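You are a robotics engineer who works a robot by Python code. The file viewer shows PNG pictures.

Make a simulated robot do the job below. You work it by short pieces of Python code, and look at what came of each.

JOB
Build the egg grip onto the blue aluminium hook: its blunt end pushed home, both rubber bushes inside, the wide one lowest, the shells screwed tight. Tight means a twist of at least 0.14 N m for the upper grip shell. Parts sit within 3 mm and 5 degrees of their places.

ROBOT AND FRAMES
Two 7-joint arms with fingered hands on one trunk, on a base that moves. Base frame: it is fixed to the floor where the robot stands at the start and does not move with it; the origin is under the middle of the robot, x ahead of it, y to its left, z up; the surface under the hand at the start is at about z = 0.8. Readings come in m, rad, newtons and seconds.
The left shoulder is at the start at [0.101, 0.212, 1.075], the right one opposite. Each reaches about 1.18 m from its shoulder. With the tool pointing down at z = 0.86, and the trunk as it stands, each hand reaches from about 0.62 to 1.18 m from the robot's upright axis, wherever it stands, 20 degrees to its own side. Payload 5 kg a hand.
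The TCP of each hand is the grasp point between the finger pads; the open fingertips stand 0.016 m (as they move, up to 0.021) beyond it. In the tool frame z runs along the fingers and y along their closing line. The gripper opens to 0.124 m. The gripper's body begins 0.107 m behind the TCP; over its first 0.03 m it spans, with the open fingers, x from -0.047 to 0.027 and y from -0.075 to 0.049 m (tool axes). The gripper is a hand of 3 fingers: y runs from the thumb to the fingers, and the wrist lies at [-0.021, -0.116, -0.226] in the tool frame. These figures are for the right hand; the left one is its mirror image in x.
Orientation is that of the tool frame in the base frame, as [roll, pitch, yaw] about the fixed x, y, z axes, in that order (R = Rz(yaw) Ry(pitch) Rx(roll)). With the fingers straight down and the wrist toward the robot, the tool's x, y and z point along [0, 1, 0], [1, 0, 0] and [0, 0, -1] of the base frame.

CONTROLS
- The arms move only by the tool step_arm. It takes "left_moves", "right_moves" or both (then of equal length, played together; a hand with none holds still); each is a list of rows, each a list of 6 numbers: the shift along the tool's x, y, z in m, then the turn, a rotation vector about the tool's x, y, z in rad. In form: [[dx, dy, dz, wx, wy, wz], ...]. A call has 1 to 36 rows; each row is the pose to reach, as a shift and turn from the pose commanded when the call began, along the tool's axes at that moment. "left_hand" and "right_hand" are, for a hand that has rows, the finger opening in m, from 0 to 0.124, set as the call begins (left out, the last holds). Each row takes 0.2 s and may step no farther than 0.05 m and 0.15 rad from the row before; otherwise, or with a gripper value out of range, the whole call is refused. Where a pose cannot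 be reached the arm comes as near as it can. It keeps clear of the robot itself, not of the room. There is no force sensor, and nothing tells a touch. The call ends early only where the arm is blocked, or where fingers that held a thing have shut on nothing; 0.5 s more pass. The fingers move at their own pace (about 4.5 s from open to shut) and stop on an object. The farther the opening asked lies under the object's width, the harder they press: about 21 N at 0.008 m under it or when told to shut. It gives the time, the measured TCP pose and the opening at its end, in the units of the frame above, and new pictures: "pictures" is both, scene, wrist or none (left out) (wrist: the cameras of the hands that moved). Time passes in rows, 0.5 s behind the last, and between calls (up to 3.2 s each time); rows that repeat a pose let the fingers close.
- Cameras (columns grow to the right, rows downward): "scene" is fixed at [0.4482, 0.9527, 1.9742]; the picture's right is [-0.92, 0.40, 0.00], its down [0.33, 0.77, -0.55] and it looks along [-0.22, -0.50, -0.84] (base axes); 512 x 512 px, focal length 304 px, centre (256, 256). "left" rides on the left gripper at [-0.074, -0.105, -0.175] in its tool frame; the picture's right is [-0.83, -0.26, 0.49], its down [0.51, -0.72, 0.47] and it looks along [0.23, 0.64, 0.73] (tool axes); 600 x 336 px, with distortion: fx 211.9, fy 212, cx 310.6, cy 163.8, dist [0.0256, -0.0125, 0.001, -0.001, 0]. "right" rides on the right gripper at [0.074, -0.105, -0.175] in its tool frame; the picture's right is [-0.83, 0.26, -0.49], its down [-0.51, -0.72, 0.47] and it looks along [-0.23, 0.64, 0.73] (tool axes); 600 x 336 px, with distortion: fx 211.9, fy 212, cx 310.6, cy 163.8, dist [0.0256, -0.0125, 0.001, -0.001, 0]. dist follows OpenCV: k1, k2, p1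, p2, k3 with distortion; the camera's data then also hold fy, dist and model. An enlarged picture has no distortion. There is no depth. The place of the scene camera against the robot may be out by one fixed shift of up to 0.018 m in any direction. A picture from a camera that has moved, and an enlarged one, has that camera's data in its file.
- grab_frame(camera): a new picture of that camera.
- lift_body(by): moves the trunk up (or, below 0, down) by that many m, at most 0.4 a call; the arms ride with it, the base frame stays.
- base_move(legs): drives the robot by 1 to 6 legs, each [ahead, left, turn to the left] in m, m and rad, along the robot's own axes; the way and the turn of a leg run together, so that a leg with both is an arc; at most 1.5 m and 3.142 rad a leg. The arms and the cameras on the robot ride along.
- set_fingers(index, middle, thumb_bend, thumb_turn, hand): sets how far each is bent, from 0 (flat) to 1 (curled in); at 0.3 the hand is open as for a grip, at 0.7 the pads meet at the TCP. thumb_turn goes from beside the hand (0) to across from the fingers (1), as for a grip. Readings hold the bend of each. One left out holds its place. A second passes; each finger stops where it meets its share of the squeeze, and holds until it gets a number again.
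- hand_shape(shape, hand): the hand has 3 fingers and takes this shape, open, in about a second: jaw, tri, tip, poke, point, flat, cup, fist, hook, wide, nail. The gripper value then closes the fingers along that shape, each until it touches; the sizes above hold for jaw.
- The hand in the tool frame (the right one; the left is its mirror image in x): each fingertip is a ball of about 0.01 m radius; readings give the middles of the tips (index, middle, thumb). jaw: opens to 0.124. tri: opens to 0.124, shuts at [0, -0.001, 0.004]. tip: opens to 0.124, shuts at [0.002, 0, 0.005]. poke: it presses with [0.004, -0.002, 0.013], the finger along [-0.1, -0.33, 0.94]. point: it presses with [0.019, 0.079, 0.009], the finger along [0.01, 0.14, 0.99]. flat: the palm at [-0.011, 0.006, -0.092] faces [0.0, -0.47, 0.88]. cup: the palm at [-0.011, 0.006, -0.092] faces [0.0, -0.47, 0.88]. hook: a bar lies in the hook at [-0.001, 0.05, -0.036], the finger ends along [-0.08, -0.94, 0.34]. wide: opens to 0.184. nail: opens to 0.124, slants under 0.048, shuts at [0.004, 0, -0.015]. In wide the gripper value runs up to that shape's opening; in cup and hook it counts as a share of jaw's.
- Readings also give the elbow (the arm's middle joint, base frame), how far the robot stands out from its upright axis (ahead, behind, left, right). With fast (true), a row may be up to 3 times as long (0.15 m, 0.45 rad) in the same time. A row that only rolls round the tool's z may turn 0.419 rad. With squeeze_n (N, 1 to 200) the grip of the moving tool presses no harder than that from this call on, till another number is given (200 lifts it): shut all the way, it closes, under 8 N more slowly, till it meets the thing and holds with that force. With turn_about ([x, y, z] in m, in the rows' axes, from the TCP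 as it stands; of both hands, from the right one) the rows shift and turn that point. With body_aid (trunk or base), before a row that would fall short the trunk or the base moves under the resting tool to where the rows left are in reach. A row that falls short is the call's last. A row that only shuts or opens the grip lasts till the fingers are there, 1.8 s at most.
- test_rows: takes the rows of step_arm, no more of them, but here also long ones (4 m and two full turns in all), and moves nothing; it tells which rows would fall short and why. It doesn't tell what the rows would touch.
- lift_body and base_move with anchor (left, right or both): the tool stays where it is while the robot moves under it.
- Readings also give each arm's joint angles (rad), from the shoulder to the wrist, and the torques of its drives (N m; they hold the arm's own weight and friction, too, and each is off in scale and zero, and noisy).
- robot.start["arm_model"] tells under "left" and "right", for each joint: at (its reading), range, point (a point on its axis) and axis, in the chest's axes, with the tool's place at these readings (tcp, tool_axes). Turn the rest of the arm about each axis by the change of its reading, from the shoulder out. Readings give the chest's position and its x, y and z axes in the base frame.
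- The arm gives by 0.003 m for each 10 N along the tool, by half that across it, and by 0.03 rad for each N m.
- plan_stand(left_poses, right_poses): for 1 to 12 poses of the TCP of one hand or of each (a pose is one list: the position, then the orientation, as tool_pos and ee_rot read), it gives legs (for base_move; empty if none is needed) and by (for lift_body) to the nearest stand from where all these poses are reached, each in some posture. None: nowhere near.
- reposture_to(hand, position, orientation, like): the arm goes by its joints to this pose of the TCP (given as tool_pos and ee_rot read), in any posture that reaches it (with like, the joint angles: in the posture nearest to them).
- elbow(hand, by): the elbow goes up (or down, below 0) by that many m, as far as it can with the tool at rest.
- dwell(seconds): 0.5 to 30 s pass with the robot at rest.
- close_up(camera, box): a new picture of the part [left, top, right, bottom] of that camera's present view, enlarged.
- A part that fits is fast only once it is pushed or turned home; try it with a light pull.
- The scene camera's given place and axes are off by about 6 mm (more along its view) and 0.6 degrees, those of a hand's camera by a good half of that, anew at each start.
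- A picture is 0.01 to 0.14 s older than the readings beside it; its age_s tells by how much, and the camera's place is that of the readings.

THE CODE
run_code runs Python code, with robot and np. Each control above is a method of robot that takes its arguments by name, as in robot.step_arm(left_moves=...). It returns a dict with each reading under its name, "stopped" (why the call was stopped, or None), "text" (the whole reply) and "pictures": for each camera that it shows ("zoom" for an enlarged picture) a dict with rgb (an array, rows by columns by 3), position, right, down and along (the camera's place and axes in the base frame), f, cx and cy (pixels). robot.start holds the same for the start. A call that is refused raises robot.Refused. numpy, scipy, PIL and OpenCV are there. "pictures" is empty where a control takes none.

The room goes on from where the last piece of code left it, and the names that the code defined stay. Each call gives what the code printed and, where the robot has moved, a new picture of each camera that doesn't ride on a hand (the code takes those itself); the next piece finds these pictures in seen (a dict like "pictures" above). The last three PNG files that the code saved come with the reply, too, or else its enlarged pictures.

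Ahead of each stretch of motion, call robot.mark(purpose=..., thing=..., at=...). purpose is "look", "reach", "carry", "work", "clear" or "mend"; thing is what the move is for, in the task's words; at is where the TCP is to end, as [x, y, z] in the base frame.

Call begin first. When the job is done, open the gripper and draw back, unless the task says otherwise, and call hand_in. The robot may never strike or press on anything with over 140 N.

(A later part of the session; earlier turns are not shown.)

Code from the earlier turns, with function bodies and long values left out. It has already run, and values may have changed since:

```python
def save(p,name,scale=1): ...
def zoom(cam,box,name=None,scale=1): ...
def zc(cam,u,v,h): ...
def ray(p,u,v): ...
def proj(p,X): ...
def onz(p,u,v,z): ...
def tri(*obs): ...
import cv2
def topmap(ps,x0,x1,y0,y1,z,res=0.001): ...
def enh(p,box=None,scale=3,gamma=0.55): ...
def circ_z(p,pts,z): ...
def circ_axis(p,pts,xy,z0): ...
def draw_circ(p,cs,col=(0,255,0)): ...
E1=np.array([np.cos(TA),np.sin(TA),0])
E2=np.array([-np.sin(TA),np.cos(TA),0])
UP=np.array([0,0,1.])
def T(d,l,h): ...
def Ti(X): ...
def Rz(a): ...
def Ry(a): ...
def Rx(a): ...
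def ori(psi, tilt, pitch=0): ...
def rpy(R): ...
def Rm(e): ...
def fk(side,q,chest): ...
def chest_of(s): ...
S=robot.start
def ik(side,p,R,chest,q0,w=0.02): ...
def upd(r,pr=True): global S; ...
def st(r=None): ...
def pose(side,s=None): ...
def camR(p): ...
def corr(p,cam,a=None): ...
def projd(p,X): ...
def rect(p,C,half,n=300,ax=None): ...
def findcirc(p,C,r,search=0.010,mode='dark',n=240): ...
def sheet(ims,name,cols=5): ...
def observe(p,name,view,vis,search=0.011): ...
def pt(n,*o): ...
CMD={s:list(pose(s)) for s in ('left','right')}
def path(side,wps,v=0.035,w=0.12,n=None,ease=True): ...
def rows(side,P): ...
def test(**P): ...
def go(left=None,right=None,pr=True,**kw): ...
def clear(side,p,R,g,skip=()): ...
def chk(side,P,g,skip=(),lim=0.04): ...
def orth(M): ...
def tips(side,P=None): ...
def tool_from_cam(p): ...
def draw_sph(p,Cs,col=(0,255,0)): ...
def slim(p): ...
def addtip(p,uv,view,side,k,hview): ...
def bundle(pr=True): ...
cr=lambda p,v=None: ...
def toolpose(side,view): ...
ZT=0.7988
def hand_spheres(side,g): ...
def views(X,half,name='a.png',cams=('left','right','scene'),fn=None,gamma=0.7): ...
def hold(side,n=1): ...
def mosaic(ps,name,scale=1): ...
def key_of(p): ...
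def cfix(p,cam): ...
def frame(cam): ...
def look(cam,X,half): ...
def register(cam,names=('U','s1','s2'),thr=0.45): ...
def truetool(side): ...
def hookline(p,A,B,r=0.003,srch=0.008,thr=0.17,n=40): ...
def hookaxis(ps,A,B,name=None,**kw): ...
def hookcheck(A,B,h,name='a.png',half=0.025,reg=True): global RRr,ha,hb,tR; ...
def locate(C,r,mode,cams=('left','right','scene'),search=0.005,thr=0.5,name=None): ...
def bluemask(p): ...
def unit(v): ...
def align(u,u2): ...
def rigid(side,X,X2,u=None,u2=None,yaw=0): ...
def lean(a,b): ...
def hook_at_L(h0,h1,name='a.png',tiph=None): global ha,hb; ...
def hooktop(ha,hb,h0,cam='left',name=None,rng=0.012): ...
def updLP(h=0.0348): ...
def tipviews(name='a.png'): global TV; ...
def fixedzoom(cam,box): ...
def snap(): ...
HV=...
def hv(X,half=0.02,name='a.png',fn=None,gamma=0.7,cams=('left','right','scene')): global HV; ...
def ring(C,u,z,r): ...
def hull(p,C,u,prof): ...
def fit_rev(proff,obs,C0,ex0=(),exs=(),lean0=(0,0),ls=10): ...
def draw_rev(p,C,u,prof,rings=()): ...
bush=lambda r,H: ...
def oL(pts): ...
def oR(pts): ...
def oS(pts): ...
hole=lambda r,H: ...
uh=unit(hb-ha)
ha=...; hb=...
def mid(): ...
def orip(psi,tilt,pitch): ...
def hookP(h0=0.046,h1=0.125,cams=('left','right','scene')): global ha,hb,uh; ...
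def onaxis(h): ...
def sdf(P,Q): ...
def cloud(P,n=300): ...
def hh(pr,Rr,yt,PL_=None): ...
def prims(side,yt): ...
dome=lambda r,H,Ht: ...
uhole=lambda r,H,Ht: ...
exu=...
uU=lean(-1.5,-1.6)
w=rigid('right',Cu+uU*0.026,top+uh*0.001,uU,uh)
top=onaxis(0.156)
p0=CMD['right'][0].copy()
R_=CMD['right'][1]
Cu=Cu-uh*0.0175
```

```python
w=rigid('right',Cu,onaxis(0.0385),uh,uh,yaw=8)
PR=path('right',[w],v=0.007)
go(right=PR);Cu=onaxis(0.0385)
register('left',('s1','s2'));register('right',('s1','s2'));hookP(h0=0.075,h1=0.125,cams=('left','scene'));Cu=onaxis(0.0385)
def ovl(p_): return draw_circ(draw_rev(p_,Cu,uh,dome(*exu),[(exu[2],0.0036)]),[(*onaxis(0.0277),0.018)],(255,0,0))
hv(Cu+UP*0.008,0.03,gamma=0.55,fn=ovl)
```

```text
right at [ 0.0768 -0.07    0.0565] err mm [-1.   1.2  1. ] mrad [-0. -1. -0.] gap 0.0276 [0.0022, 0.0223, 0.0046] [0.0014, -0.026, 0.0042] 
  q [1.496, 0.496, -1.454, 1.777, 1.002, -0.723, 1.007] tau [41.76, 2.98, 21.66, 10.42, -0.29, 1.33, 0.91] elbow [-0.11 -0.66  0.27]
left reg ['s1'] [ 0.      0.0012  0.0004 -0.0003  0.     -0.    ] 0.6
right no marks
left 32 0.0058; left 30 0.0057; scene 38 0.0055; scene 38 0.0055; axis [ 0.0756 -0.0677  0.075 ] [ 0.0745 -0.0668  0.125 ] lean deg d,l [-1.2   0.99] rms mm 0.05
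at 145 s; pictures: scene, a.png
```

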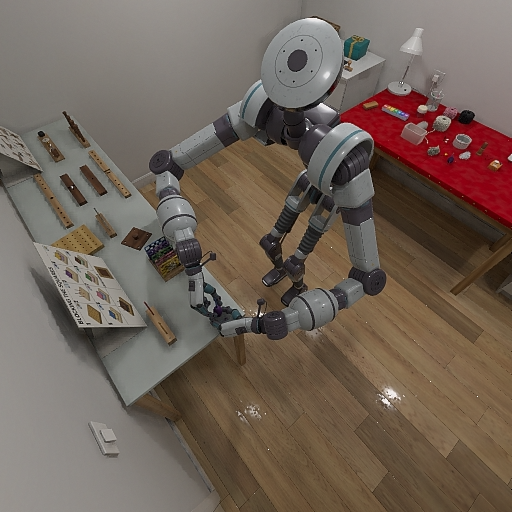

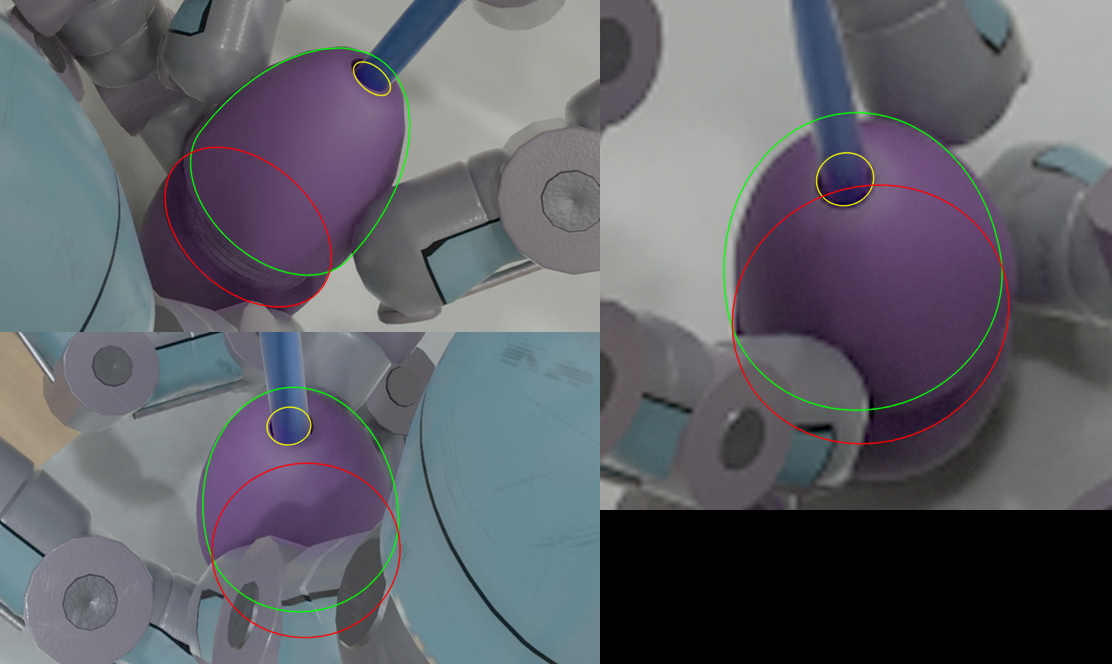

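```python
p0=CMD['right'][0]+0.0012*E1-0.001*E2;R_=CMD['right'][1]
go(right=[(p0,R_)]+[(p0-UP*k*0.0015,R_) for k in range(1,5)])
def purple(p):
    f=cv2.GaussianBlur(np.asarray(p['rgb']).astype(np.float32),(0,0),0.8);return ((f[...,0]+f[...,2])/2-f[...,1])/(f.mean(2)+10)
def ustate(h0,name='a.png',pic=True):
    global Cu
    register('left',('s1','s2'));hookP(h0=h0+0.038,h1=0.125,cams=('left','scene'))
    C=onaxis(h0+0.0326);p=look('left',C,0.012)
    X,rr,sc,v=findcirc(p,C,0.0036,0.005)
    Y,e=tri((p,*proj(p,X)),(dict(position=C+uh,along=-uh,right=E1,down=E2,f=1,cx=0,cy=0),0,0))
    tp_,_=hooktop(ha,hb,0.156,rng=0.005)
    Cu=onaxis(h0);print('left',S['left_finger_gap'],S['left_fingertips'][0],S['left_fingertips'][2],S['left_joint torques'])
    if pic: hv(Cu+UP*0.008,0.028,name,gamma=0.5,cams=('left','scene'),fn=lambda p_:draw_circ(p_,[(*onaxis(h0+0.0326),0.0036)]))
uu,vv,_=projd(frame('left'),T(.076,-.068,.036));BXG=[round(uu-52),round(vv-29),round(uu+52),round(vv+29)]
def gapv(): return enh(fixedzoom('left',BXG),[120,0,480,332],1.65,0.42)
ustate(0.0325);save(gapv(),'b.png')
```

```text
right at [ 0.0783 -0.0718  0.0485] err mm [-0.4  0.5 -1. ] mrad [-0. -1. -0.] gap 0.0277 [0.0022, 0.0223, 0.0046] [0.0014, -0.026, 0.0042] 
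  q [1.489, 0.497, -1.454, 1.768, 1.004, -0.716, 0.997] tau [41.38, 3.57, 21.63, 11.83, -0.39, 1.26, 0.86] elbow [-0.11 -0.66  0.26]
left reg ['s1'] [ 0.0001  0.0012  0.0004 -0.0003  0.     -0.    ] 0.6
left 37 0.0057; left 36 0.0057; scene 38 0.0055; scene 37 0.0055; axis [ 0.0762 -0.0685  0.0705] [ 0.0756 -0.0681  0.125 ] lean deg d,l [-0.63  0.36] rms mm 0.04
hook top [ 0.0752 -0.0679  0.1564] 
left 0.0303 [-0.0026, 0.0251, 0.0054] [0.0002, -0.0255, 0.004] [17.2, 17.74, 9.27, 13.94, 0.52, 1.02, 0.11]
at 147 s; pictures: scene, a.png, b.png
```

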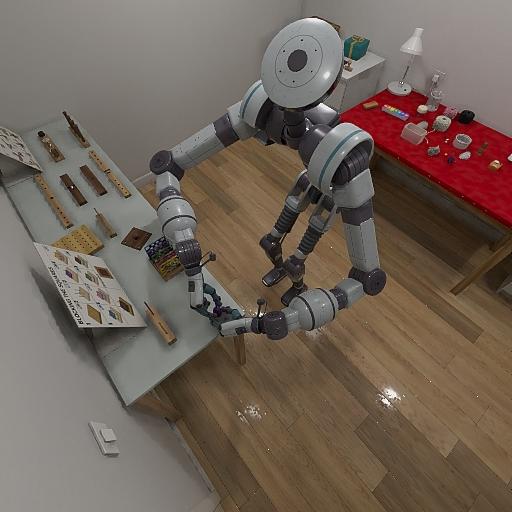

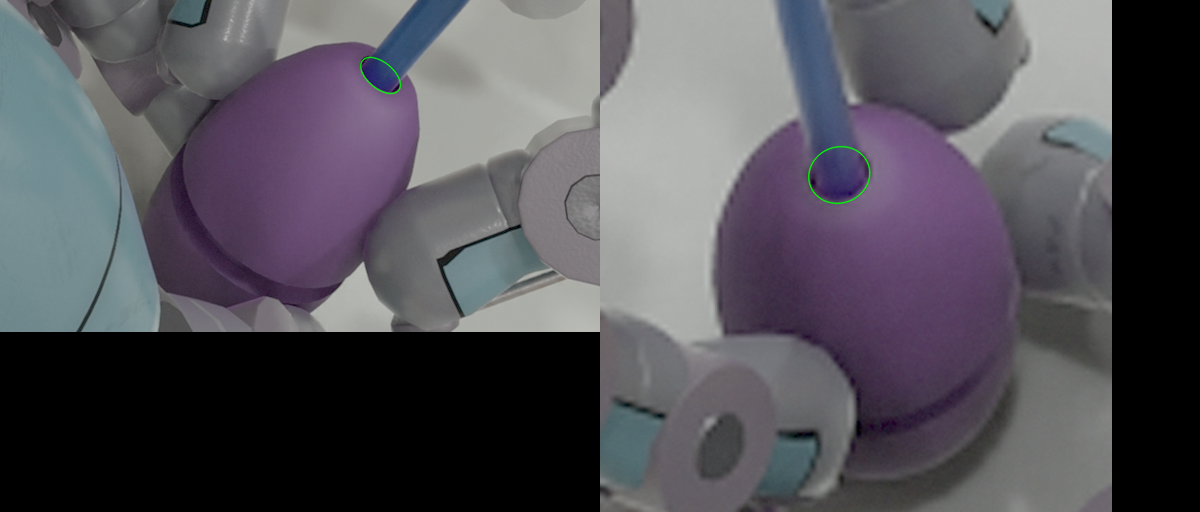

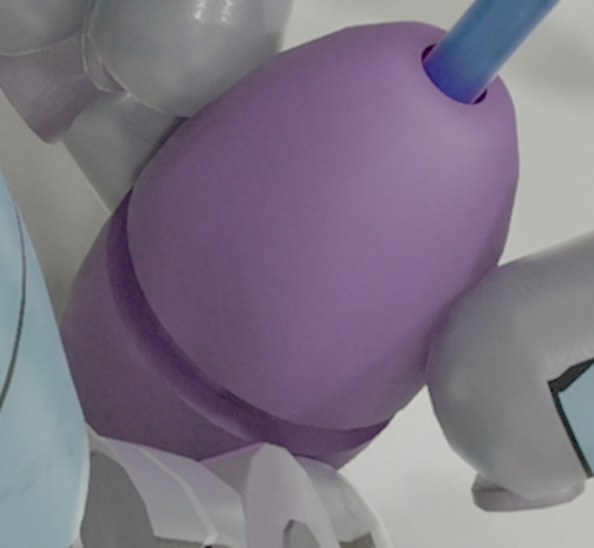

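```python
from scipy.ndimage import gaussian_filter1d
def seam(cam='left',pr=True):
    C=onaxis(0.029);dv=frame(cam)['position']-C;az0=np.arctan2(dv@E2,dv@E1)
    p=look(cam,C+0.018*(np.cos(az0)*E1+np.sin(az0)*E2),0.009);g=np.log(np.asarray(p['rgb']).astype(np.float32).mean(2)+5)
    hs=np.arange(-0.007,0.009,0.00005);az=az0+np.radians(np.arange(-30,11,1.0))
    P=C+0.018*(np.cos(az)[:,None,None]*E1+np.sin(az)[:,None,None]*E2)+hs[None,:,None]*uh
    uv=(proj(p,P)-0.5).astype(np.float32);I=cv2.remap(g,uv[...,0],uv[...,1],cv2.INTER_LINEAR,borderMode=cv2.BORDER_REPLICATE);out=[]
    for k in range(0,40,8):
        d=gaussian_filter1d(I[k:k+8].mean(0),2,order=1);out.append((hs[d.argmin()],hs[d.argmax()]))
    out=np.array(out)*1000
    if pr: print('seam gap mm',(out[:,1]-out[:,0]).round(2),'shoulder h',(out[:,0]+29).round(1))
    return np.median(out[:,1]-out[:,0]),enh(p,None,1,0.45)
g0,q0=seam()
p0=CMD['right'][0]+0.0003*E1-0.0002*E2
go(right=[(p0-UP*k*0.001,R_) for k in range(1,4)])
g1,q1=seam();mosaic([q0,q1],'a.png');save(gapv(),'b.png');print(S['left_joint torques'])
```

```text
seam gap mm [ 4.35  4.5   4.45 -0.4  -0.5 ] shoulder h [27.9 27.7 27.8 27.7 27.8]
right at [ 0.0782 -0.0716  0.0474] err mm [-1.   0.8  0.9] mrad [ 1. -2. -4.] gap 0.0277 [0.0022, 0.0223, 0.0046] [0.0014, -0.026, 0.0042] 
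  q [1.487, 0.496, -1.454, 1.765, 1.005, -0.712, 0.993] tau [40.82, 3.78, 20.25, 9.85, -0.62, 0.76, 0.61] elbow [-0.11 -0.66  0.26]
seam gap mm [ 4.35  4.45  4.45 -0.45 -0.6 ] shoulder h [27.7 27.6 27.7 27.7 27.8]
[16.79, 17.72, 9.05, 15.1, 1.02, 1.06, 0.01]
at 147 s; pictures: scene, a.png, b.png
```

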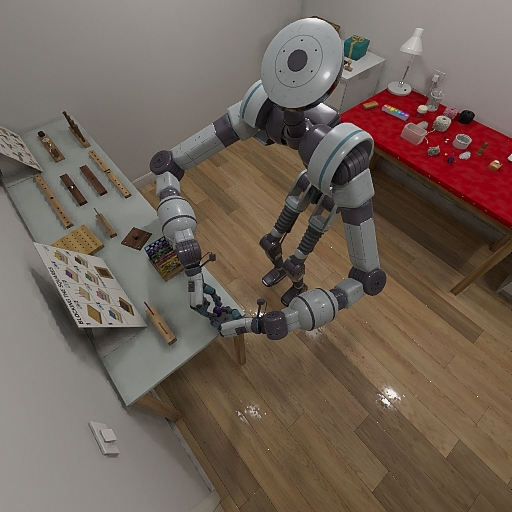

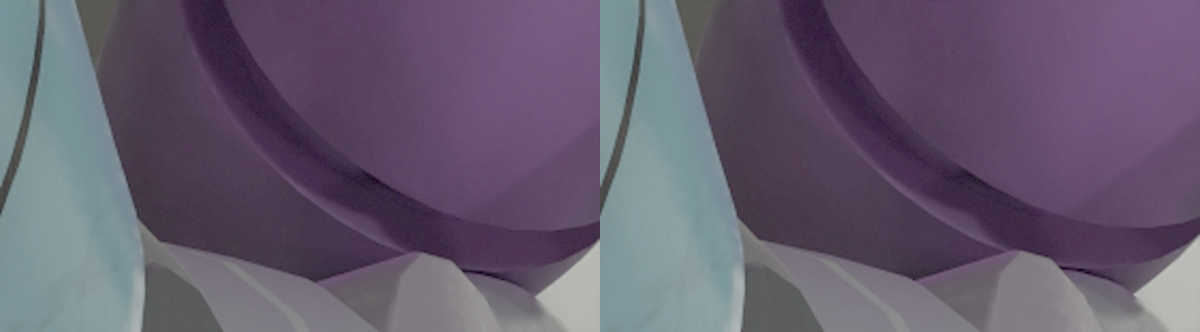

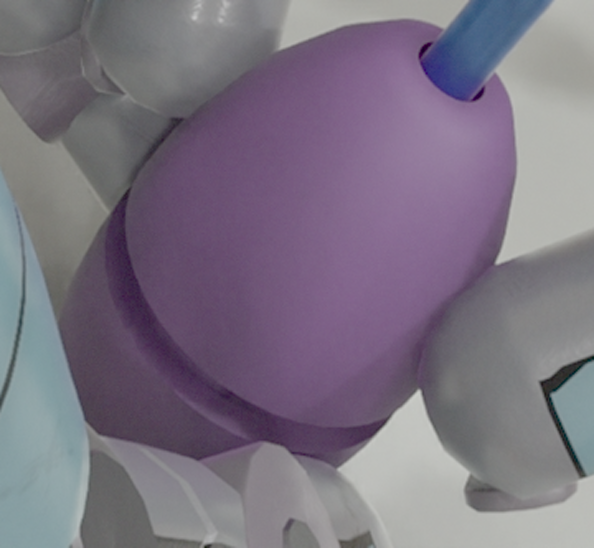

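```python
hookP(h0=0.07,h1=0.125,cams=('left','scene'))
print('pinch in tool',CMD['right'][1].T@(onaxis(0.0435)-CMD['right'][0]))
AX=onaxis(0.03);TILT=30;pinS=np.array([0.001,0.0,0.0043])
def spose(psi,h,tilt=None):
    R=orip(psi,tilt or TILT,0);return np.array([AX[0],AX[1],ZT+h])-R@pinS,R
def arc(a0,a1,h0,h1,step=8.0,tilt=None):
    n=int(np.ceil(abs(a1-a0)/step));return [spose(a0+(a1-a0)*k/n,h0+(h1-h0)*k/n,tilt) for k in range(1,n+1)]
P1=hold('right',2)+path('right',[spose(34,0.057)],n=3)+arc(34,95,0.057,0.056)
P2=arc(95,-40,0.055,0.054)
print(len(P1),len(P2));chk('right',P1+P2,0.034,skip=('blue',));test(right=P1+P2)
q=np.array(S['right_joint angles'])
for p_,R_ in (P1+P2)[4::3]+[P2[-1]]:
    q,e,mg=ik('right',p_,R_,chest_of(S),q,w=0.002);J=Ti(fk('right',q,chest_of(S))[2]);print(q.round(2),round(mg,2),J[3].round(2),J[5].round(2))
```

```text
left 37 0.0057; left 34 0.0057; scene 38 0.0054; scene 38 0.0055; axis [ 0.0766 -0.0685  0.07  ] [ 0.0763 -0.0682  0.125 ] lean deg d,l [-0.32  0.32] rms mm 0.04
pinch in tool [0.0022 0.0002 0.005 ]
13 17
clearance {'table': (33, 0), 'hand': (-4, 0)}
every row is in reach
right fingertips at the last pose, as now bent (base frame): [[0.412, 0.437, 0.853], [0.368, 0.405, 0.906], [0.367, 0.455, 0.853]]
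[ 1.51  0.49 -1.45  1.77  1.04 -0.75  0.9 ] 0.74 [-0.11 -0.66  0.27] [ 0.06 -0.24  0.24]
[ 1.47  0.41 -1.33  1.57  1.53 -0.89  0.14] 0.81 [-0.1  -0.62  0.25] [ 0.13 -0.24  0.24]
[ 1.5   0.27 -1.29  1.33  1.79 -1.17 -0.37] 0.68 [-0.08 -0.56  0.26] [ 0.19 -0.21  0.24]
[ 1.51  0.22 -1.28  1.25  1.83 -1.27 -0.5 ] 0.62 [-0.07 -0.54  0.26] [ 0.2  -0.19  0.24]
[ 1.44  0.36 -1.25  1.51  1.58 -1.   -0.02] 0.76 [-0.1  -0.6   0.24] [ 0.14 -0.23  0.24]
[ 1.31  0.43 -1.17  1.73  1.1  -0.92  0.59] 0.79 [-0.14 -0.63  0.2 ] [ 0.07 -0.25  0.24]
[ 1.14  0.39 -1.06  1.89  0.58 -1.09  1.12] 0.62 [-0.19 -0.62  0.14] [ 0.   -0.23  0.24]
[ 1.02  0.29 -1.03  1.97  0.16 -1.37  1.5 ] 0.55 [-0.22 -0.57  0.1 ] [-0.06 -0.18  0.24]
[ 0.94  0.14 -1.02  1.94 -0.17 -1.66  1.75] 0.34 [-0.24 -0.5   0.07] [-0.09 -0.12  0.24]
[ 0.9   0.06 -0.99  1.91 -0.29 -1.74  1.79] 0.26 [-0.26 -0.46  0.05] [-0.1  -0.1   0.24]
at 147 s; pictures: scene, 925_zoom.png, 927_zoom.png, 928_zoom.png
```

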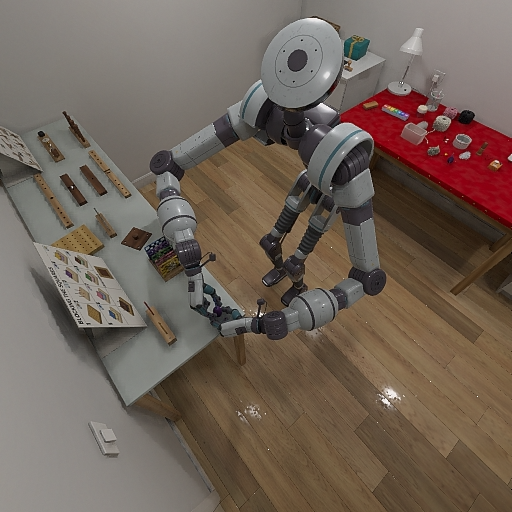

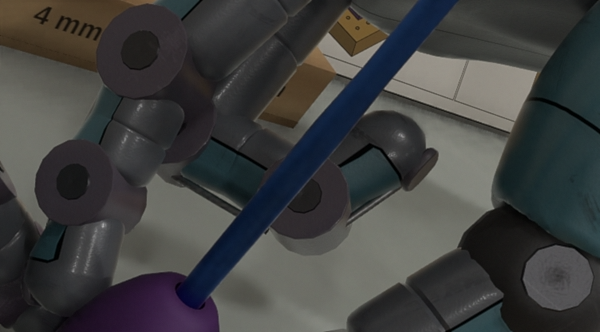

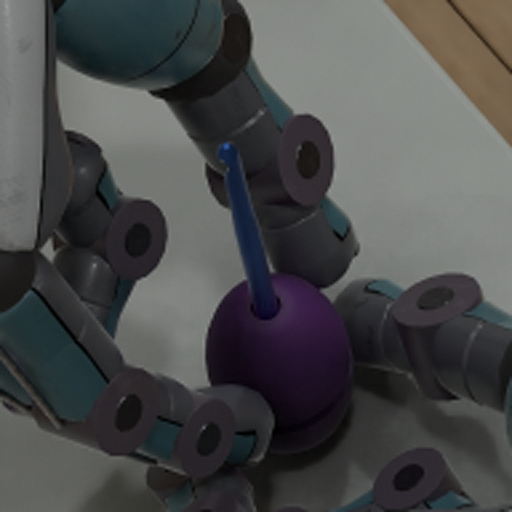

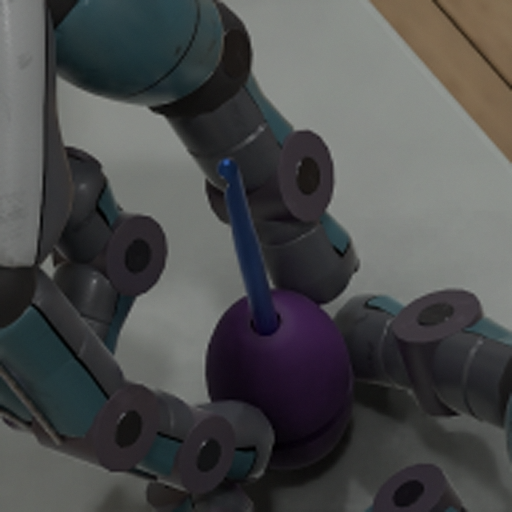

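```python
AX=onaxis(0.04)+0.0004*E1-0.0007*E2
p0,R_=CMD['right']
P1=[(p0+UP*0.002,R_)]*2+[(p0+UP*0.007,R_),spose(34,0.056)]+arc(34,95,0.057,0.055)
robot.mark(purpose='work',thing='upper grip shell',at=[float(x) for x in spose(95,0.055)[0]])
go(right=P1,right_hand=0.033,squeeze_n=9)
def stroke_view(name='a.png'):
    tp=tips('right',CMD['right'])
    hv(T(.0765,-.0685,.042),0.036,name,gamma=0.55,fn=lambda p_:draw_sph(p_,[(tp[0],0.0088),(tp[2],0.0108)]))
stroke_view();seam()
```

```text
right at [ 0.0805 -0.0693  0.0571] err mm [ 0.4 -0.2 -1.1] mrad [ 6.  2. -3.] gap 0.0323 [0.001, 0.0273, 0.0053] [0.0004, -0.0279, 0.0033] 
  q [1.595, 0.187, -1.408, 1.162, 1.979, -1.297, -0.661] tau [48.33, -2.25, 19.91, 10.86, 1.26, 0.09, 0.92] elbow [-0.06 -0.52  0.29]
seam gap mm [ 4.45  4.45  4.5  -0.45 -0.75] shoulder h [28.1 28.3 28.4 28.5 28.9]
at 150 s; pictures: scene, a.png
```

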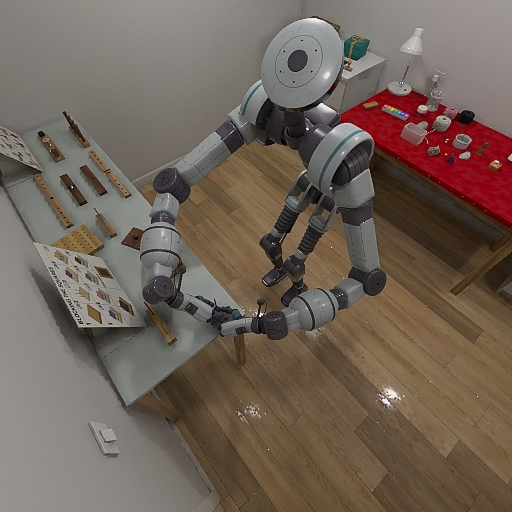

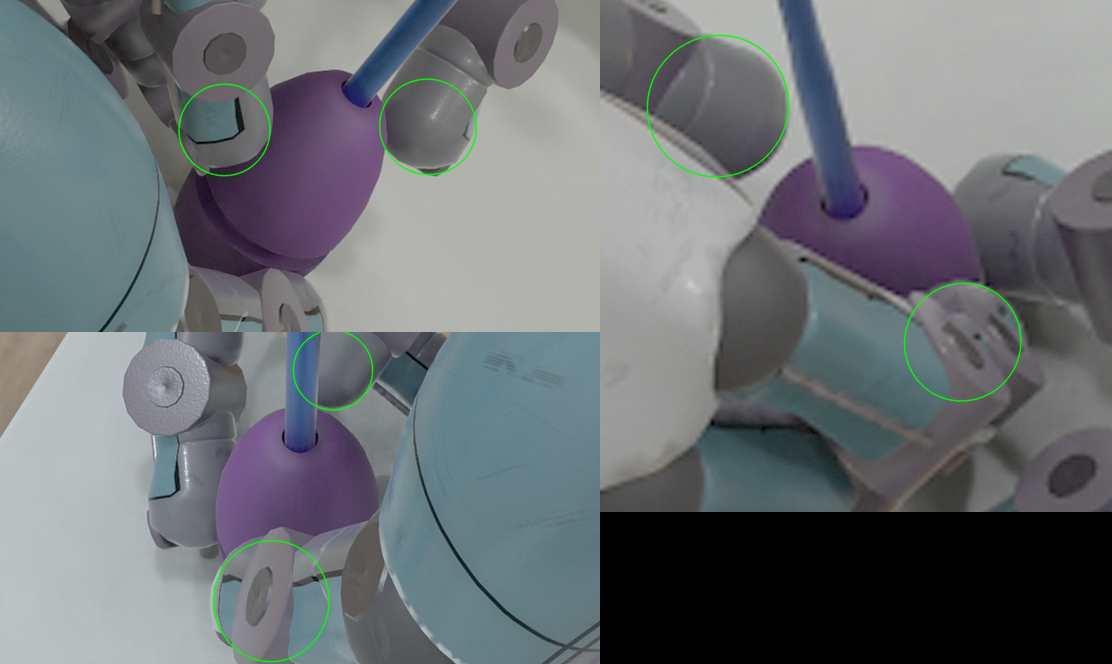

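```python
def headview():
    X=T(.076,-.068,.150);p=look('left',X,0.014);return enh(p,[150,0,450,332],1,0.7)
h0_=headview()
P2=hold('right',3)+arc(95,-30,0.0545,0.0535,7.5)
go(right=P2,right_hand=0.0,squeeze_n=8)
def after(name='a.png',pic=True):
    register('left',('s1','s2'));hookP(h0=0.072,h1=0.122,cams=('left','scene'));g,q=seam()
    print('left',S['left_finger_gap'],S['left_fingertips'][0],S['left_fingertips'][2],S['left_joint torques'])
    if pic: stroke_view(name)
    return g,q
g,q=after();mosaic([h0_,headview()],'b.png')
```

```text
right at [ 0.0748 -0.0713  0.0589] err mm [-1.   0.4  2.2] mrad [14. -4. -0.] gap 0.0201 [0.0014, 0.0201, 0.005] [0.0, -0.0213, 0.0038] 
  q [1.269, 0.284, -1.358, 1.951, 0.101, -1.632, 2.11] tau [36.41, -0.5, 17.4, 12.22, -1.97, 0.19, 0.82] elbow [-0.14 -0.56  0.17]
left reg ['s1'] [ 0.      0.0011  0.0004 -0.0003  0.     -0.    ] 0.5
left 31 0.0059; left 31 0.0059; scene 40 0.0055; scene 40 0.0055; axis [ 0.0785 -0.0667  0.072 ] [ 0.0795 -0.0658  0.122 ] lean deg d,l [1.21 0.96] rms mm 0.03
seam gap mm [3.85 3.9  3.9  4.2  6.85] shoulder h [28.5 28.6 28.6 28.3 30.9]
left 0.0322 [-0.0026, 0.0251, 0.0054] [-0.0013, -0.0239, 0.0026] [16.48, 17.18, 9.21, 14.82, 1.18, 0.8, 0.16]
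at 155 s; pictures: scene, a.png, b.png
```

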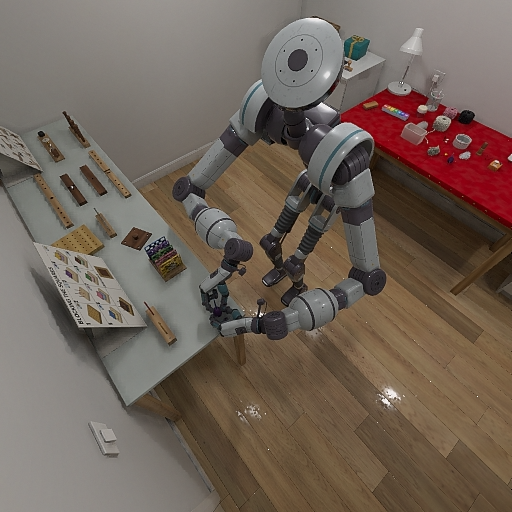

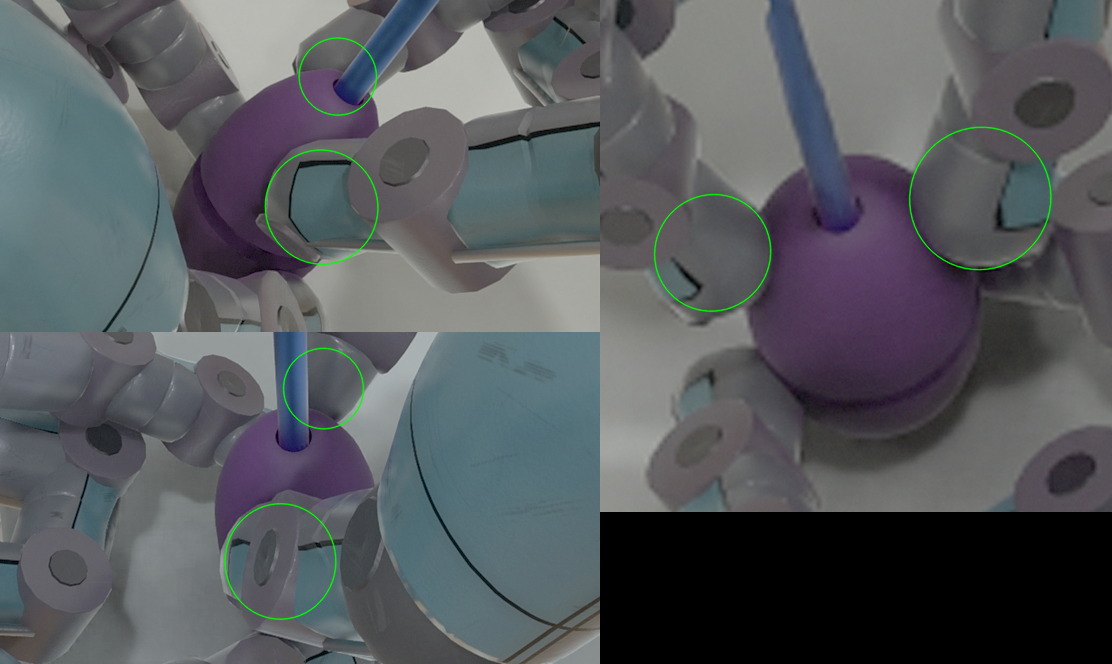

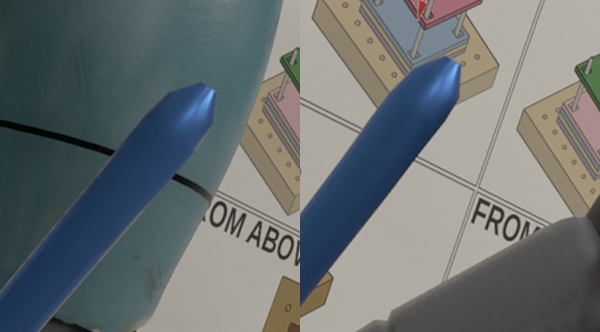

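```python
def seam(cam='left',pr=True):
    C=onaxis(0.029);dv=frame(cam)['position']-C;az0=np.arctan2(dv@E2,dv@E1)
    p=look(cam,C+0.018*(np.cos(az0-0.35)*E1+np.sin(az0-0.35)*E2),0.009);g=np.log(np.asarray(p['rgb']).astype(np.float32).mean(2)+5)
    hs=np.arange(-0.004,0.006,0.00005);az=az0+np.radians(np.arange(-40,-8,1.0))
    P=C+0.018*(np.cos(az)[:,None,None]*E1+np.sin(az)[:,None,None]*E2)+hs[None,:,None]*uh
    uv=(proj(p,P)-0.5).astype(np.float32);I=cv2.remap(g,uv[...,0],uv[...,1],cv2.INTER_LINEAR,borderMode=cv2.BORDER_REPLICATE);out=[]
    for k in range(0,32,8):
        d=gaussian_filter1d(I[k:k+8].mean(0),2,order=1);out.append((hs[d.argmin()],hs[d.argmax()]))
    out=np.array(out)*1000
    if pr: print('seam gap mm',(out[:,1]-out[:,0]).round(2),'shoulder h',(out[:,0]+29).round(1))
    return np.median(out[:,1]-out[:,0]),enh(p,None,1,0.45)
PSI=-30;GAP=3.9
def stroke(a0=100,a1=-38):
    global PSI,GAP
    h=max(0.0277+GAP/1000+0.021,0.0505)
    go(right=[spose(PSI,0.055)]+arc(PSI,a0-15,0.056,0.056,8.4)+arc(a0-15,a0,0.056,h),right_hand=0.031,squeeze_n=8,pr=False)
    go(right=hold('right',2)+arc(a0,a1,h,h-0.0003,8.0),right_hand=0.0,squeeze_n=8);PSI=a1
    g,q=after(pic=False);GAP=g;return q
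qs=[]
for k in range(2):
    qs.append(stroke())
    if S['stopped'] or uh[2]<np.cos(np.radians(3)): break
stroke_view();mosaic(qs,'b.png')
```

```text
right at [ 0.0737 -0.0719  0.0575] err mm [-1.5 -0.6  2. ] mrad [15. -2.  5.] gap 0.0247 [0.0024, 0.0211, 0.0055] [-0.0003, -0.0236, 0.0033] 
  q [1.304, 0.244, -1.403, 1.927, 0.101, -1.742, 2.248] tau [36.05, -1.4, 18.78, 12.2, -2.06, 0.19, 0.96] elbow [-0.13 -0.54  0.18]
left reg ['s1'] [-0.      0.0011  0.0003 -0.0003 -0.     -0.    ] 0.5
left 22 0.0055; left 22 0.0055; scene 40 0.0054; scene 40 0.0054; axis [ 0.0794 -0.0647  0.072 ] [ 0.0808 -0.0634  0.122 ] lean deg d,l [1.58 1.45] rms mm 0.04
seam gap mm [3.55 3.6  3.55 3.55] shoulder h [29.6 29.3 29.3 29.2]
left 0.0323 [-0.0022, 0.0248, 0.0047] [-0.0014, -0.0238, 0.0031] [16.38, 16.14, 9.05, 14.68, 0.71, 0.95, -0.08]
right at [ 0.0739 -0.0708  0.0567] err mm [-1.6  0.5  1.5] mrad [2. 2. 1.] gap 0.0222 [0.0027, 0.0198, 0.0051] [-0.0013, -0.0219, 0.0022] 
  q [1.356, 0.244, -1.454, 1.92, 0.152, -1.749, 2.3] tau [37.59, -1.88, 17.67, 12.13, -1.89, 0.02, 0.88] elbow [-0.12 -0.54  0.2 ]
left reg ['s1'] [ 0.0001  0.0018  0.0006 -0.0005  0.     -0.    ] 1.4
left 36 0.0059; left 34 0.0059; scene 40 0.0055; scene 40 0.0055; axis [ 0.0778 -0.0678  0.072 ] [ 0.0787 -0.0675  0.122 ] lean deg d,l [0.97 0.25] rms mm 0.04
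seam gap mm [2.7 2.7 2.8 3.1] shoulder h [28.3 28.4 28.3 28.1]
left 0.0325 [-0.0022, 0.0246, 0.0055] [-0.0011, -0.0252, 0.003] [18.51, 16.61, 10.8, 15.26, 1.38, 1.18, 0.15]
at 173 s; pictures: scene, a.png, b.png
```

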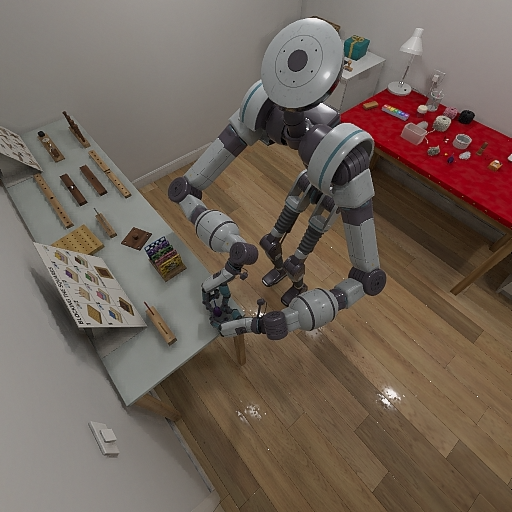

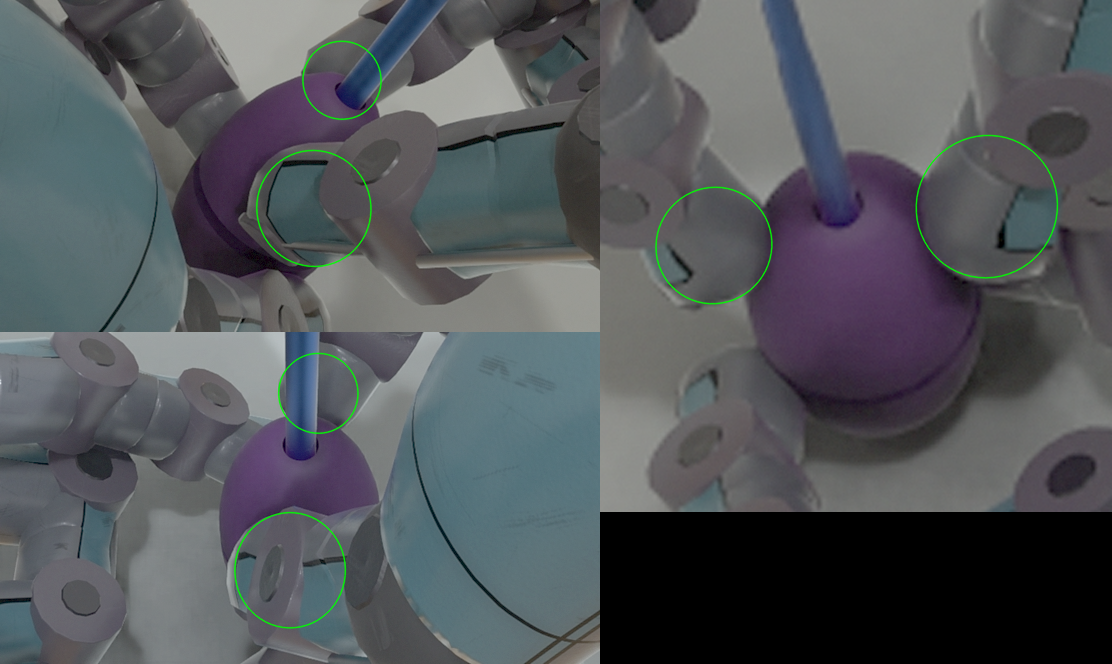

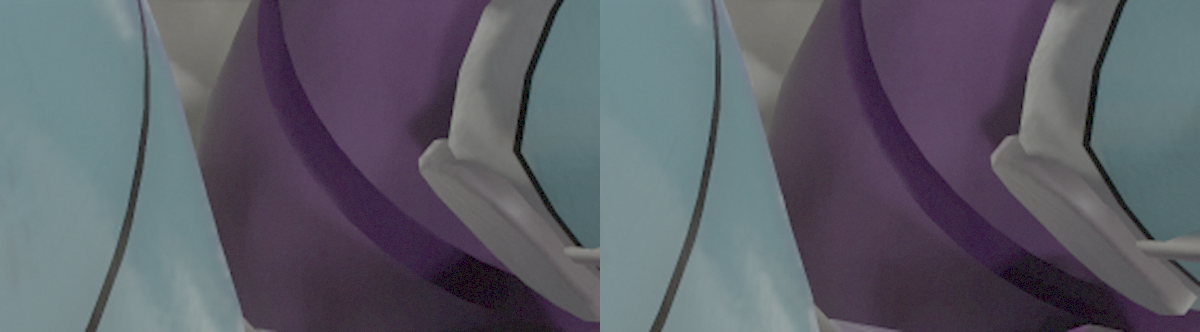

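```python
qs=[]
for k in range(3):
    qs.append(stroke())
    if S['stopped'] or uh[2]<np.cos(np.radians(3)) or GAP<0.8: break
stroke_view();mosaic(qs+[headview()],'b.png')
```

```text
right at [ 0.0753 -0.0702  0.055 ] err mm [-0.5  1.5  0.6] mrad [ 9. -4. -2.] gap 0.0231 [0.0023, 0.0209, 0.005] [0.0, -0.0212, 0.0031] 
  q [1.389, 0.248, -1.489, 1.92, 0.171, -1.737, 2.339] tau [37.08, -1.3, 19.05, 11.06, -1.99, -0.09, 0.9] elbow [-0.11 -0.55  0.2 ]
left reg ['s1'] [-0.      0.0018  0.0005 -0.0005 -0.     -0.    ] 1.3
left 30 0.0058; left 30 0.0057; scene 40 0.0054; scene 40 0.0055; axis [ 0.0788 -0.0652  0.072 ] [ 0.0803 -0.0635  0.122 ] lean deg d,l [1.71 1.95] rms mm 0.04
seam gap mm [2.4  2.5  2.45 2.5 ] shoulder h [29.  28.9 29.  29. ]
left 0.0325 [-0.0024, 0.0256, 0.0048] [-0.0005, -0.0237, 0.0027] [16.61, 16.85, 9.64, 14.49, 1.07, 0.73, -0.03]
right at [ 0.0741 -0.0716  0.0562] err mm [-1.2 -0.2  2.1] mrad [ 7.  4. -1.] gap 0.023 [0.002, 0.0201, 0.0044] [0.0005, -0.0236, 0.0027] 
  q [1.412, 0.251, -1.515, 1.918, 0.197, -1.731, 2.365] tau [36.51, -0.75, 19.78, 11.89, -2.08, 0.44, 0.91] elbow [-0.1  -0.55  0.21]
left reg ['s1'] [-0.0001  0.0017  0.0005 -0.0004 -0.     -0.    ] 1.2
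left 20 0.0054; left 22 0.0054; scene 38 0.0053; scene 38 0.0054; axis [ 0.078 -0.064  0.072] [ 0.0788 -0.0616  0.122 ] lean deg d,l [0.99 2.81] rms mm 0.04
seam gap mm [1.85 1.85 1.85 1.9 ] shoulder h [29.2 29.  28.9 28.9]
left 0.0325 [-0.0028, 0.0247, 0.0043] [-0.001, -0.0245, 0.0034] [16.83, 17.23, 9.28, 13.86, 1.0, 0.85, 0.17]
right at [ 0.0735 -0.0705  0.0571] err mm [-2.1  0.7  3.6] mrad [ 7. -5.  3.] gap 0.0194 [0.0018, 0.0201, 0.0043] [-0.0001, -0.023, 0.0044] 
  q [1.412, 0.251, -1.515, 1.92, 0.19, -1.731, 2.36] tau [37.93, -1.63, 18.29, 11.12, -1.81, -0.04, 0.86] elbow [-0.1  -0.55  0.22]
left reg ['s1'] [-0.0001  0.0017  0.0005 -0.0004 -0.     -0.    ] 1.2
left 6 0.0046; left 6 0.0046; scene 35 0.0052; scene 35 0.0051; axis [ 0.0789 -0.0631  0.072 ] [ 0.08  -0.061  0.122] lean deg d,l [1.25 2.45] rms mm 0.03
seam gap mm [1.2  1.2  1.25 1.25] shoulder h [30.1 29.8 29.6 29.5]
left 0.0319 [-0.0022, 0.0253, 0.0054] [-0.0013, -0.0242, 0.0034] [16.26, 16.98, 8.95, 15.34, 1.11, 0.95, 0.04]
at 201 s; pictures: scene, a.png, b.png
```

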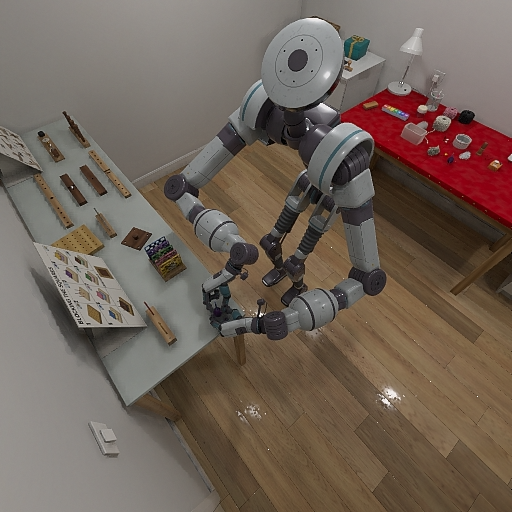

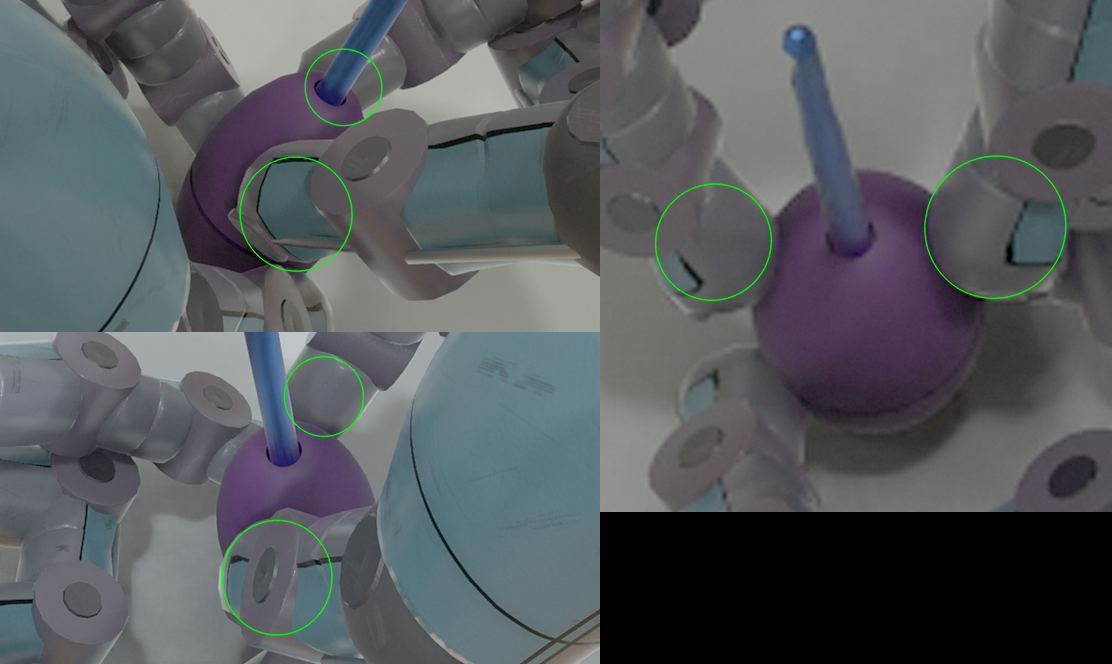

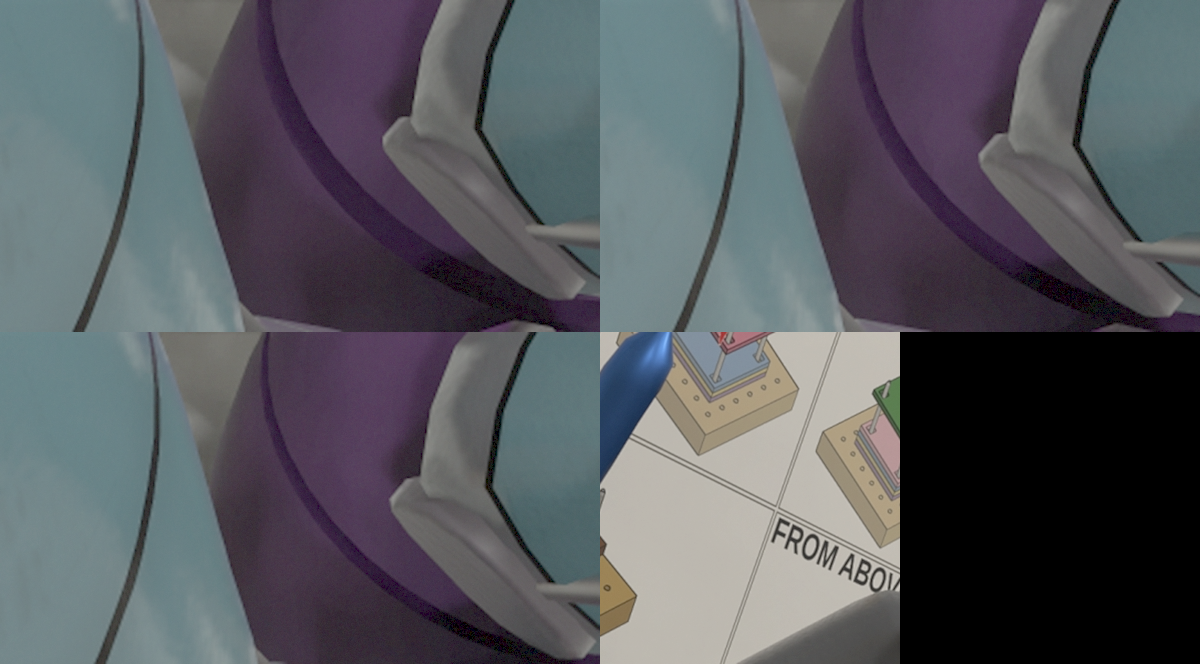

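```python
def hookP(h0=0.068,h1=0.122,cams=('left','scene')):
    global ha,hb,uh
    A_,B_=onaxis(h0),onaxis(h1)
    ps=[look(c_,(A_+B_)/2,0.032) for c_ in cams]
    ha,hb=hookaxis([p for p in ps if p is not None],A_,B_,None,r=0.0027,srch=0.012);uh=unit(hb-ha)
hookP();print(Ti(onaxis(0.001)),Ti(onaxis(0.02)),Ti(onaxis(0.052)))
OFF=0.0002*E1-0.0007*E2
AX0=AX.copy();AX=onaxis(0.052)+OFF
p0,R_=CMD['right']
go(right=[(p0+UP*0.004,R_),spose(PSI,0.056)]+arc(PSI,85,0.056,0.056,8.4)+arc(85,100,0.056,0.050),right_hand=0.032,squeeze_n=8);PSI=100
g,q=after();print(Ti(onaxis(0.001)),Ti(onaxis(0.02)),Ti(onaxis(0.052)));save(q,'b.png')
```

```text
left 40 0.0059; scene 36 0.0053; axis [ 0.0789 -0.063   0.068 ] [ 0.0813 -0.0578  0.122 ] lean deg d,l [2.52 5.52] rms mm 0.04
[ 0.076  -0.0695  0.001 ] [ 0.0768 -0.0677  0.02  ] [ 0.0782 -0.0646  0.052 ]
right at [ 0.0818 -0.0644  0.0542] err mm [0.3 0.5 1. ] mrad [10.  7. -2.] gap 0.0302 [0.0003, 0.0251, 0.0055] [-0.0002, -0.0268, 0.0038] 
  q [1.682, 0.143, -1.567, 1.084, 2.149, -1.292, -0.801] tau [44.5, -3.52, 20.68, 8.47, 0.89, 0.02, 0.81] elbow [-0.04 -0.49  0.33]
left no marks
left 40 0.006; scene 31 0.0053; axis [ 0.0769 -0.0667  0.072 ] [ 0.0771 -0.0663  0.122 ] lean deg d,l [0.26 0.41] rms mm 0.04
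seam gap mm [1.35 1.35 1.3  1.3 ] shoulder h [28.5 28.6 28.7 28.8]
left 0.0319 [-0.0016, 0.0239, 0.0052] [-0.0015, -0.0255, 0.0038] [20.04, 16.89, 9.43, 17.14, 1.38, 1.56, -0.05]
[ 0.0766 -0.0672  0.001 ] [ 0.0767 -0.067   0.02  ] [ 0.0768 -0.0668  0.052 ]
at 205 s; pictures: scene, a.png, b.png
```

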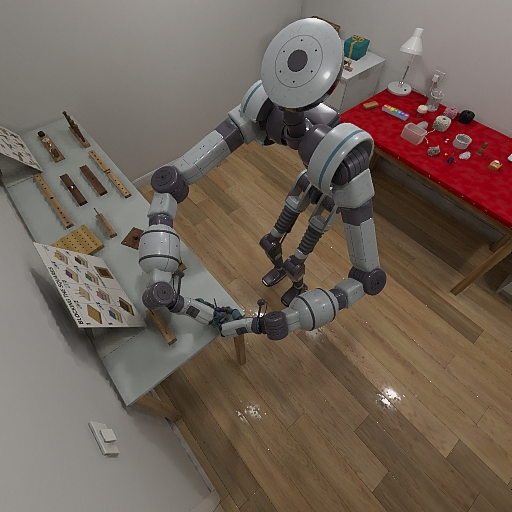

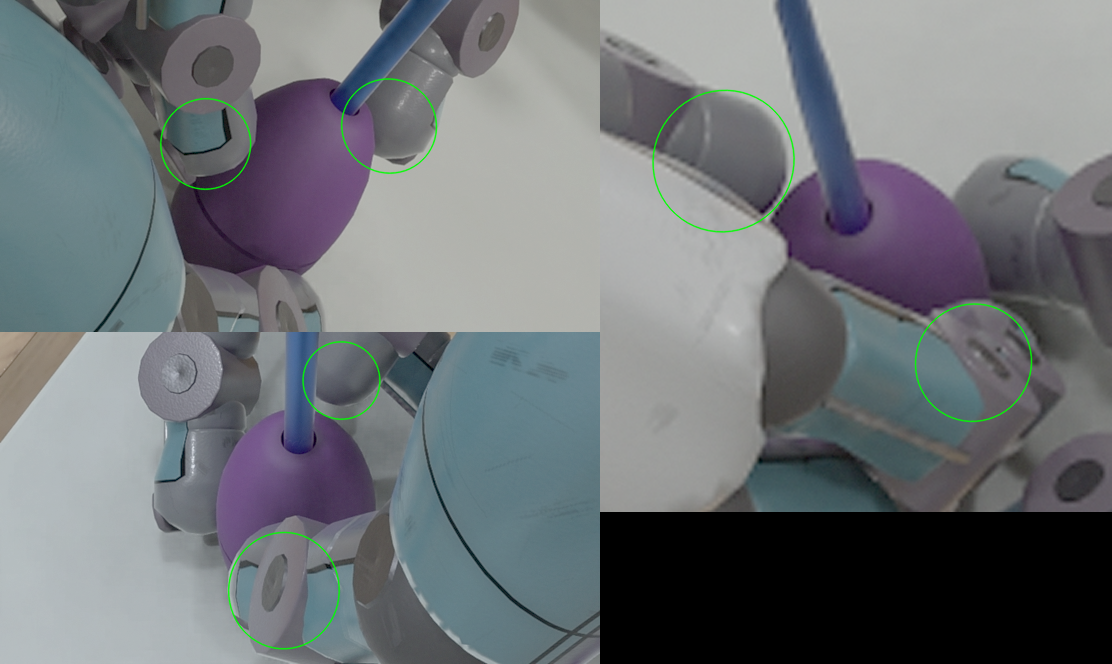

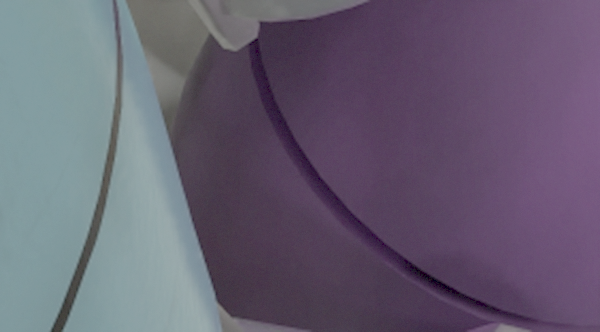

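```python
AX=onaxis(0.04)+0.0001*E1-0.0013*E2
def arc2(a0,a1,h0,h1,step=8.0,end=-0.0012*E2-0.0005*E1):
    P=arc(a0,a1,h0,h1,step);n=len(P);return [(p_+end*min(1,(k+1)/n*1.3),R_) for k,(p_,R_) in enumerate(P)]
go(right=arc(100,88,0.052,0.051))
print(S['left_joint torques'])
go(right=hold('right',2)+arc2(88,-32,0.051,0.0505),right_hand=0.0,squeeze_n=8);PSI=-32
g,q=after();save(q,'b.png')
```

```text
right at [ 0.0799 -0.0681  0.0542] err mm [ 0.   0.2 -0. ] mrad [ 1. -4. -0.] gap 0.0303 [0.001, 0.0265, 0.0048] [-0.0002, -0.0268, 0.0038] 
  q [1.676, 0.239, -1.569, 1.236, 2.096, -1.11, -0.595] tau [48.24, -0.82, 20.02, 8.22, 1.15, 0.24, 0.81] elbow [-0.05 -0.54  0.32]
[17.57, 18.65, 10.51, 14.05, 1.11, 1.59, -0.04]
right at [ 0.0744 -0.0716  0.0531] err mm [-0.4  0.3 -0.6] mrad [ 0. -4.  0.] gap 0.0215 [0.0011, 0.02, 0.0045] [0.0016, -0.0215, 0.0031] 
  q [1.424, 0.286, -1.525, 1.937, 0.204, -1.644, 2.293] tau [35.73, -0.32, 17.73, 11.36, -1.08, 0.07, 0.65] elbow [-0.1  -0.56  0.22]
left reg ['s1'] [-0.0005  0.0011  0.0003 -0.0003 -0.0001 -0.0001] 0.6
left 40 0.006; scene 40 0.0054; axis [ 0.0769 -0.0665  0.072 ] [ 0.0771 -0.0663  0.122 ] lean deg d,l [0.18 0.28] rms mm 0.03
seam gap mm [0.75 0.75 0.8  0.75] shoulder h [28.5 28.5 28.5 28.5]
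left 0.033 [-0.0008, 0.0245, 0.0048] [-0.0001, -0.0251, 0.0031] [16.6, 16.97, 9.27, 15.2, 1.11, 1.18, 0.08]
at 211 s; pictures: scene, a.png, b.png
```

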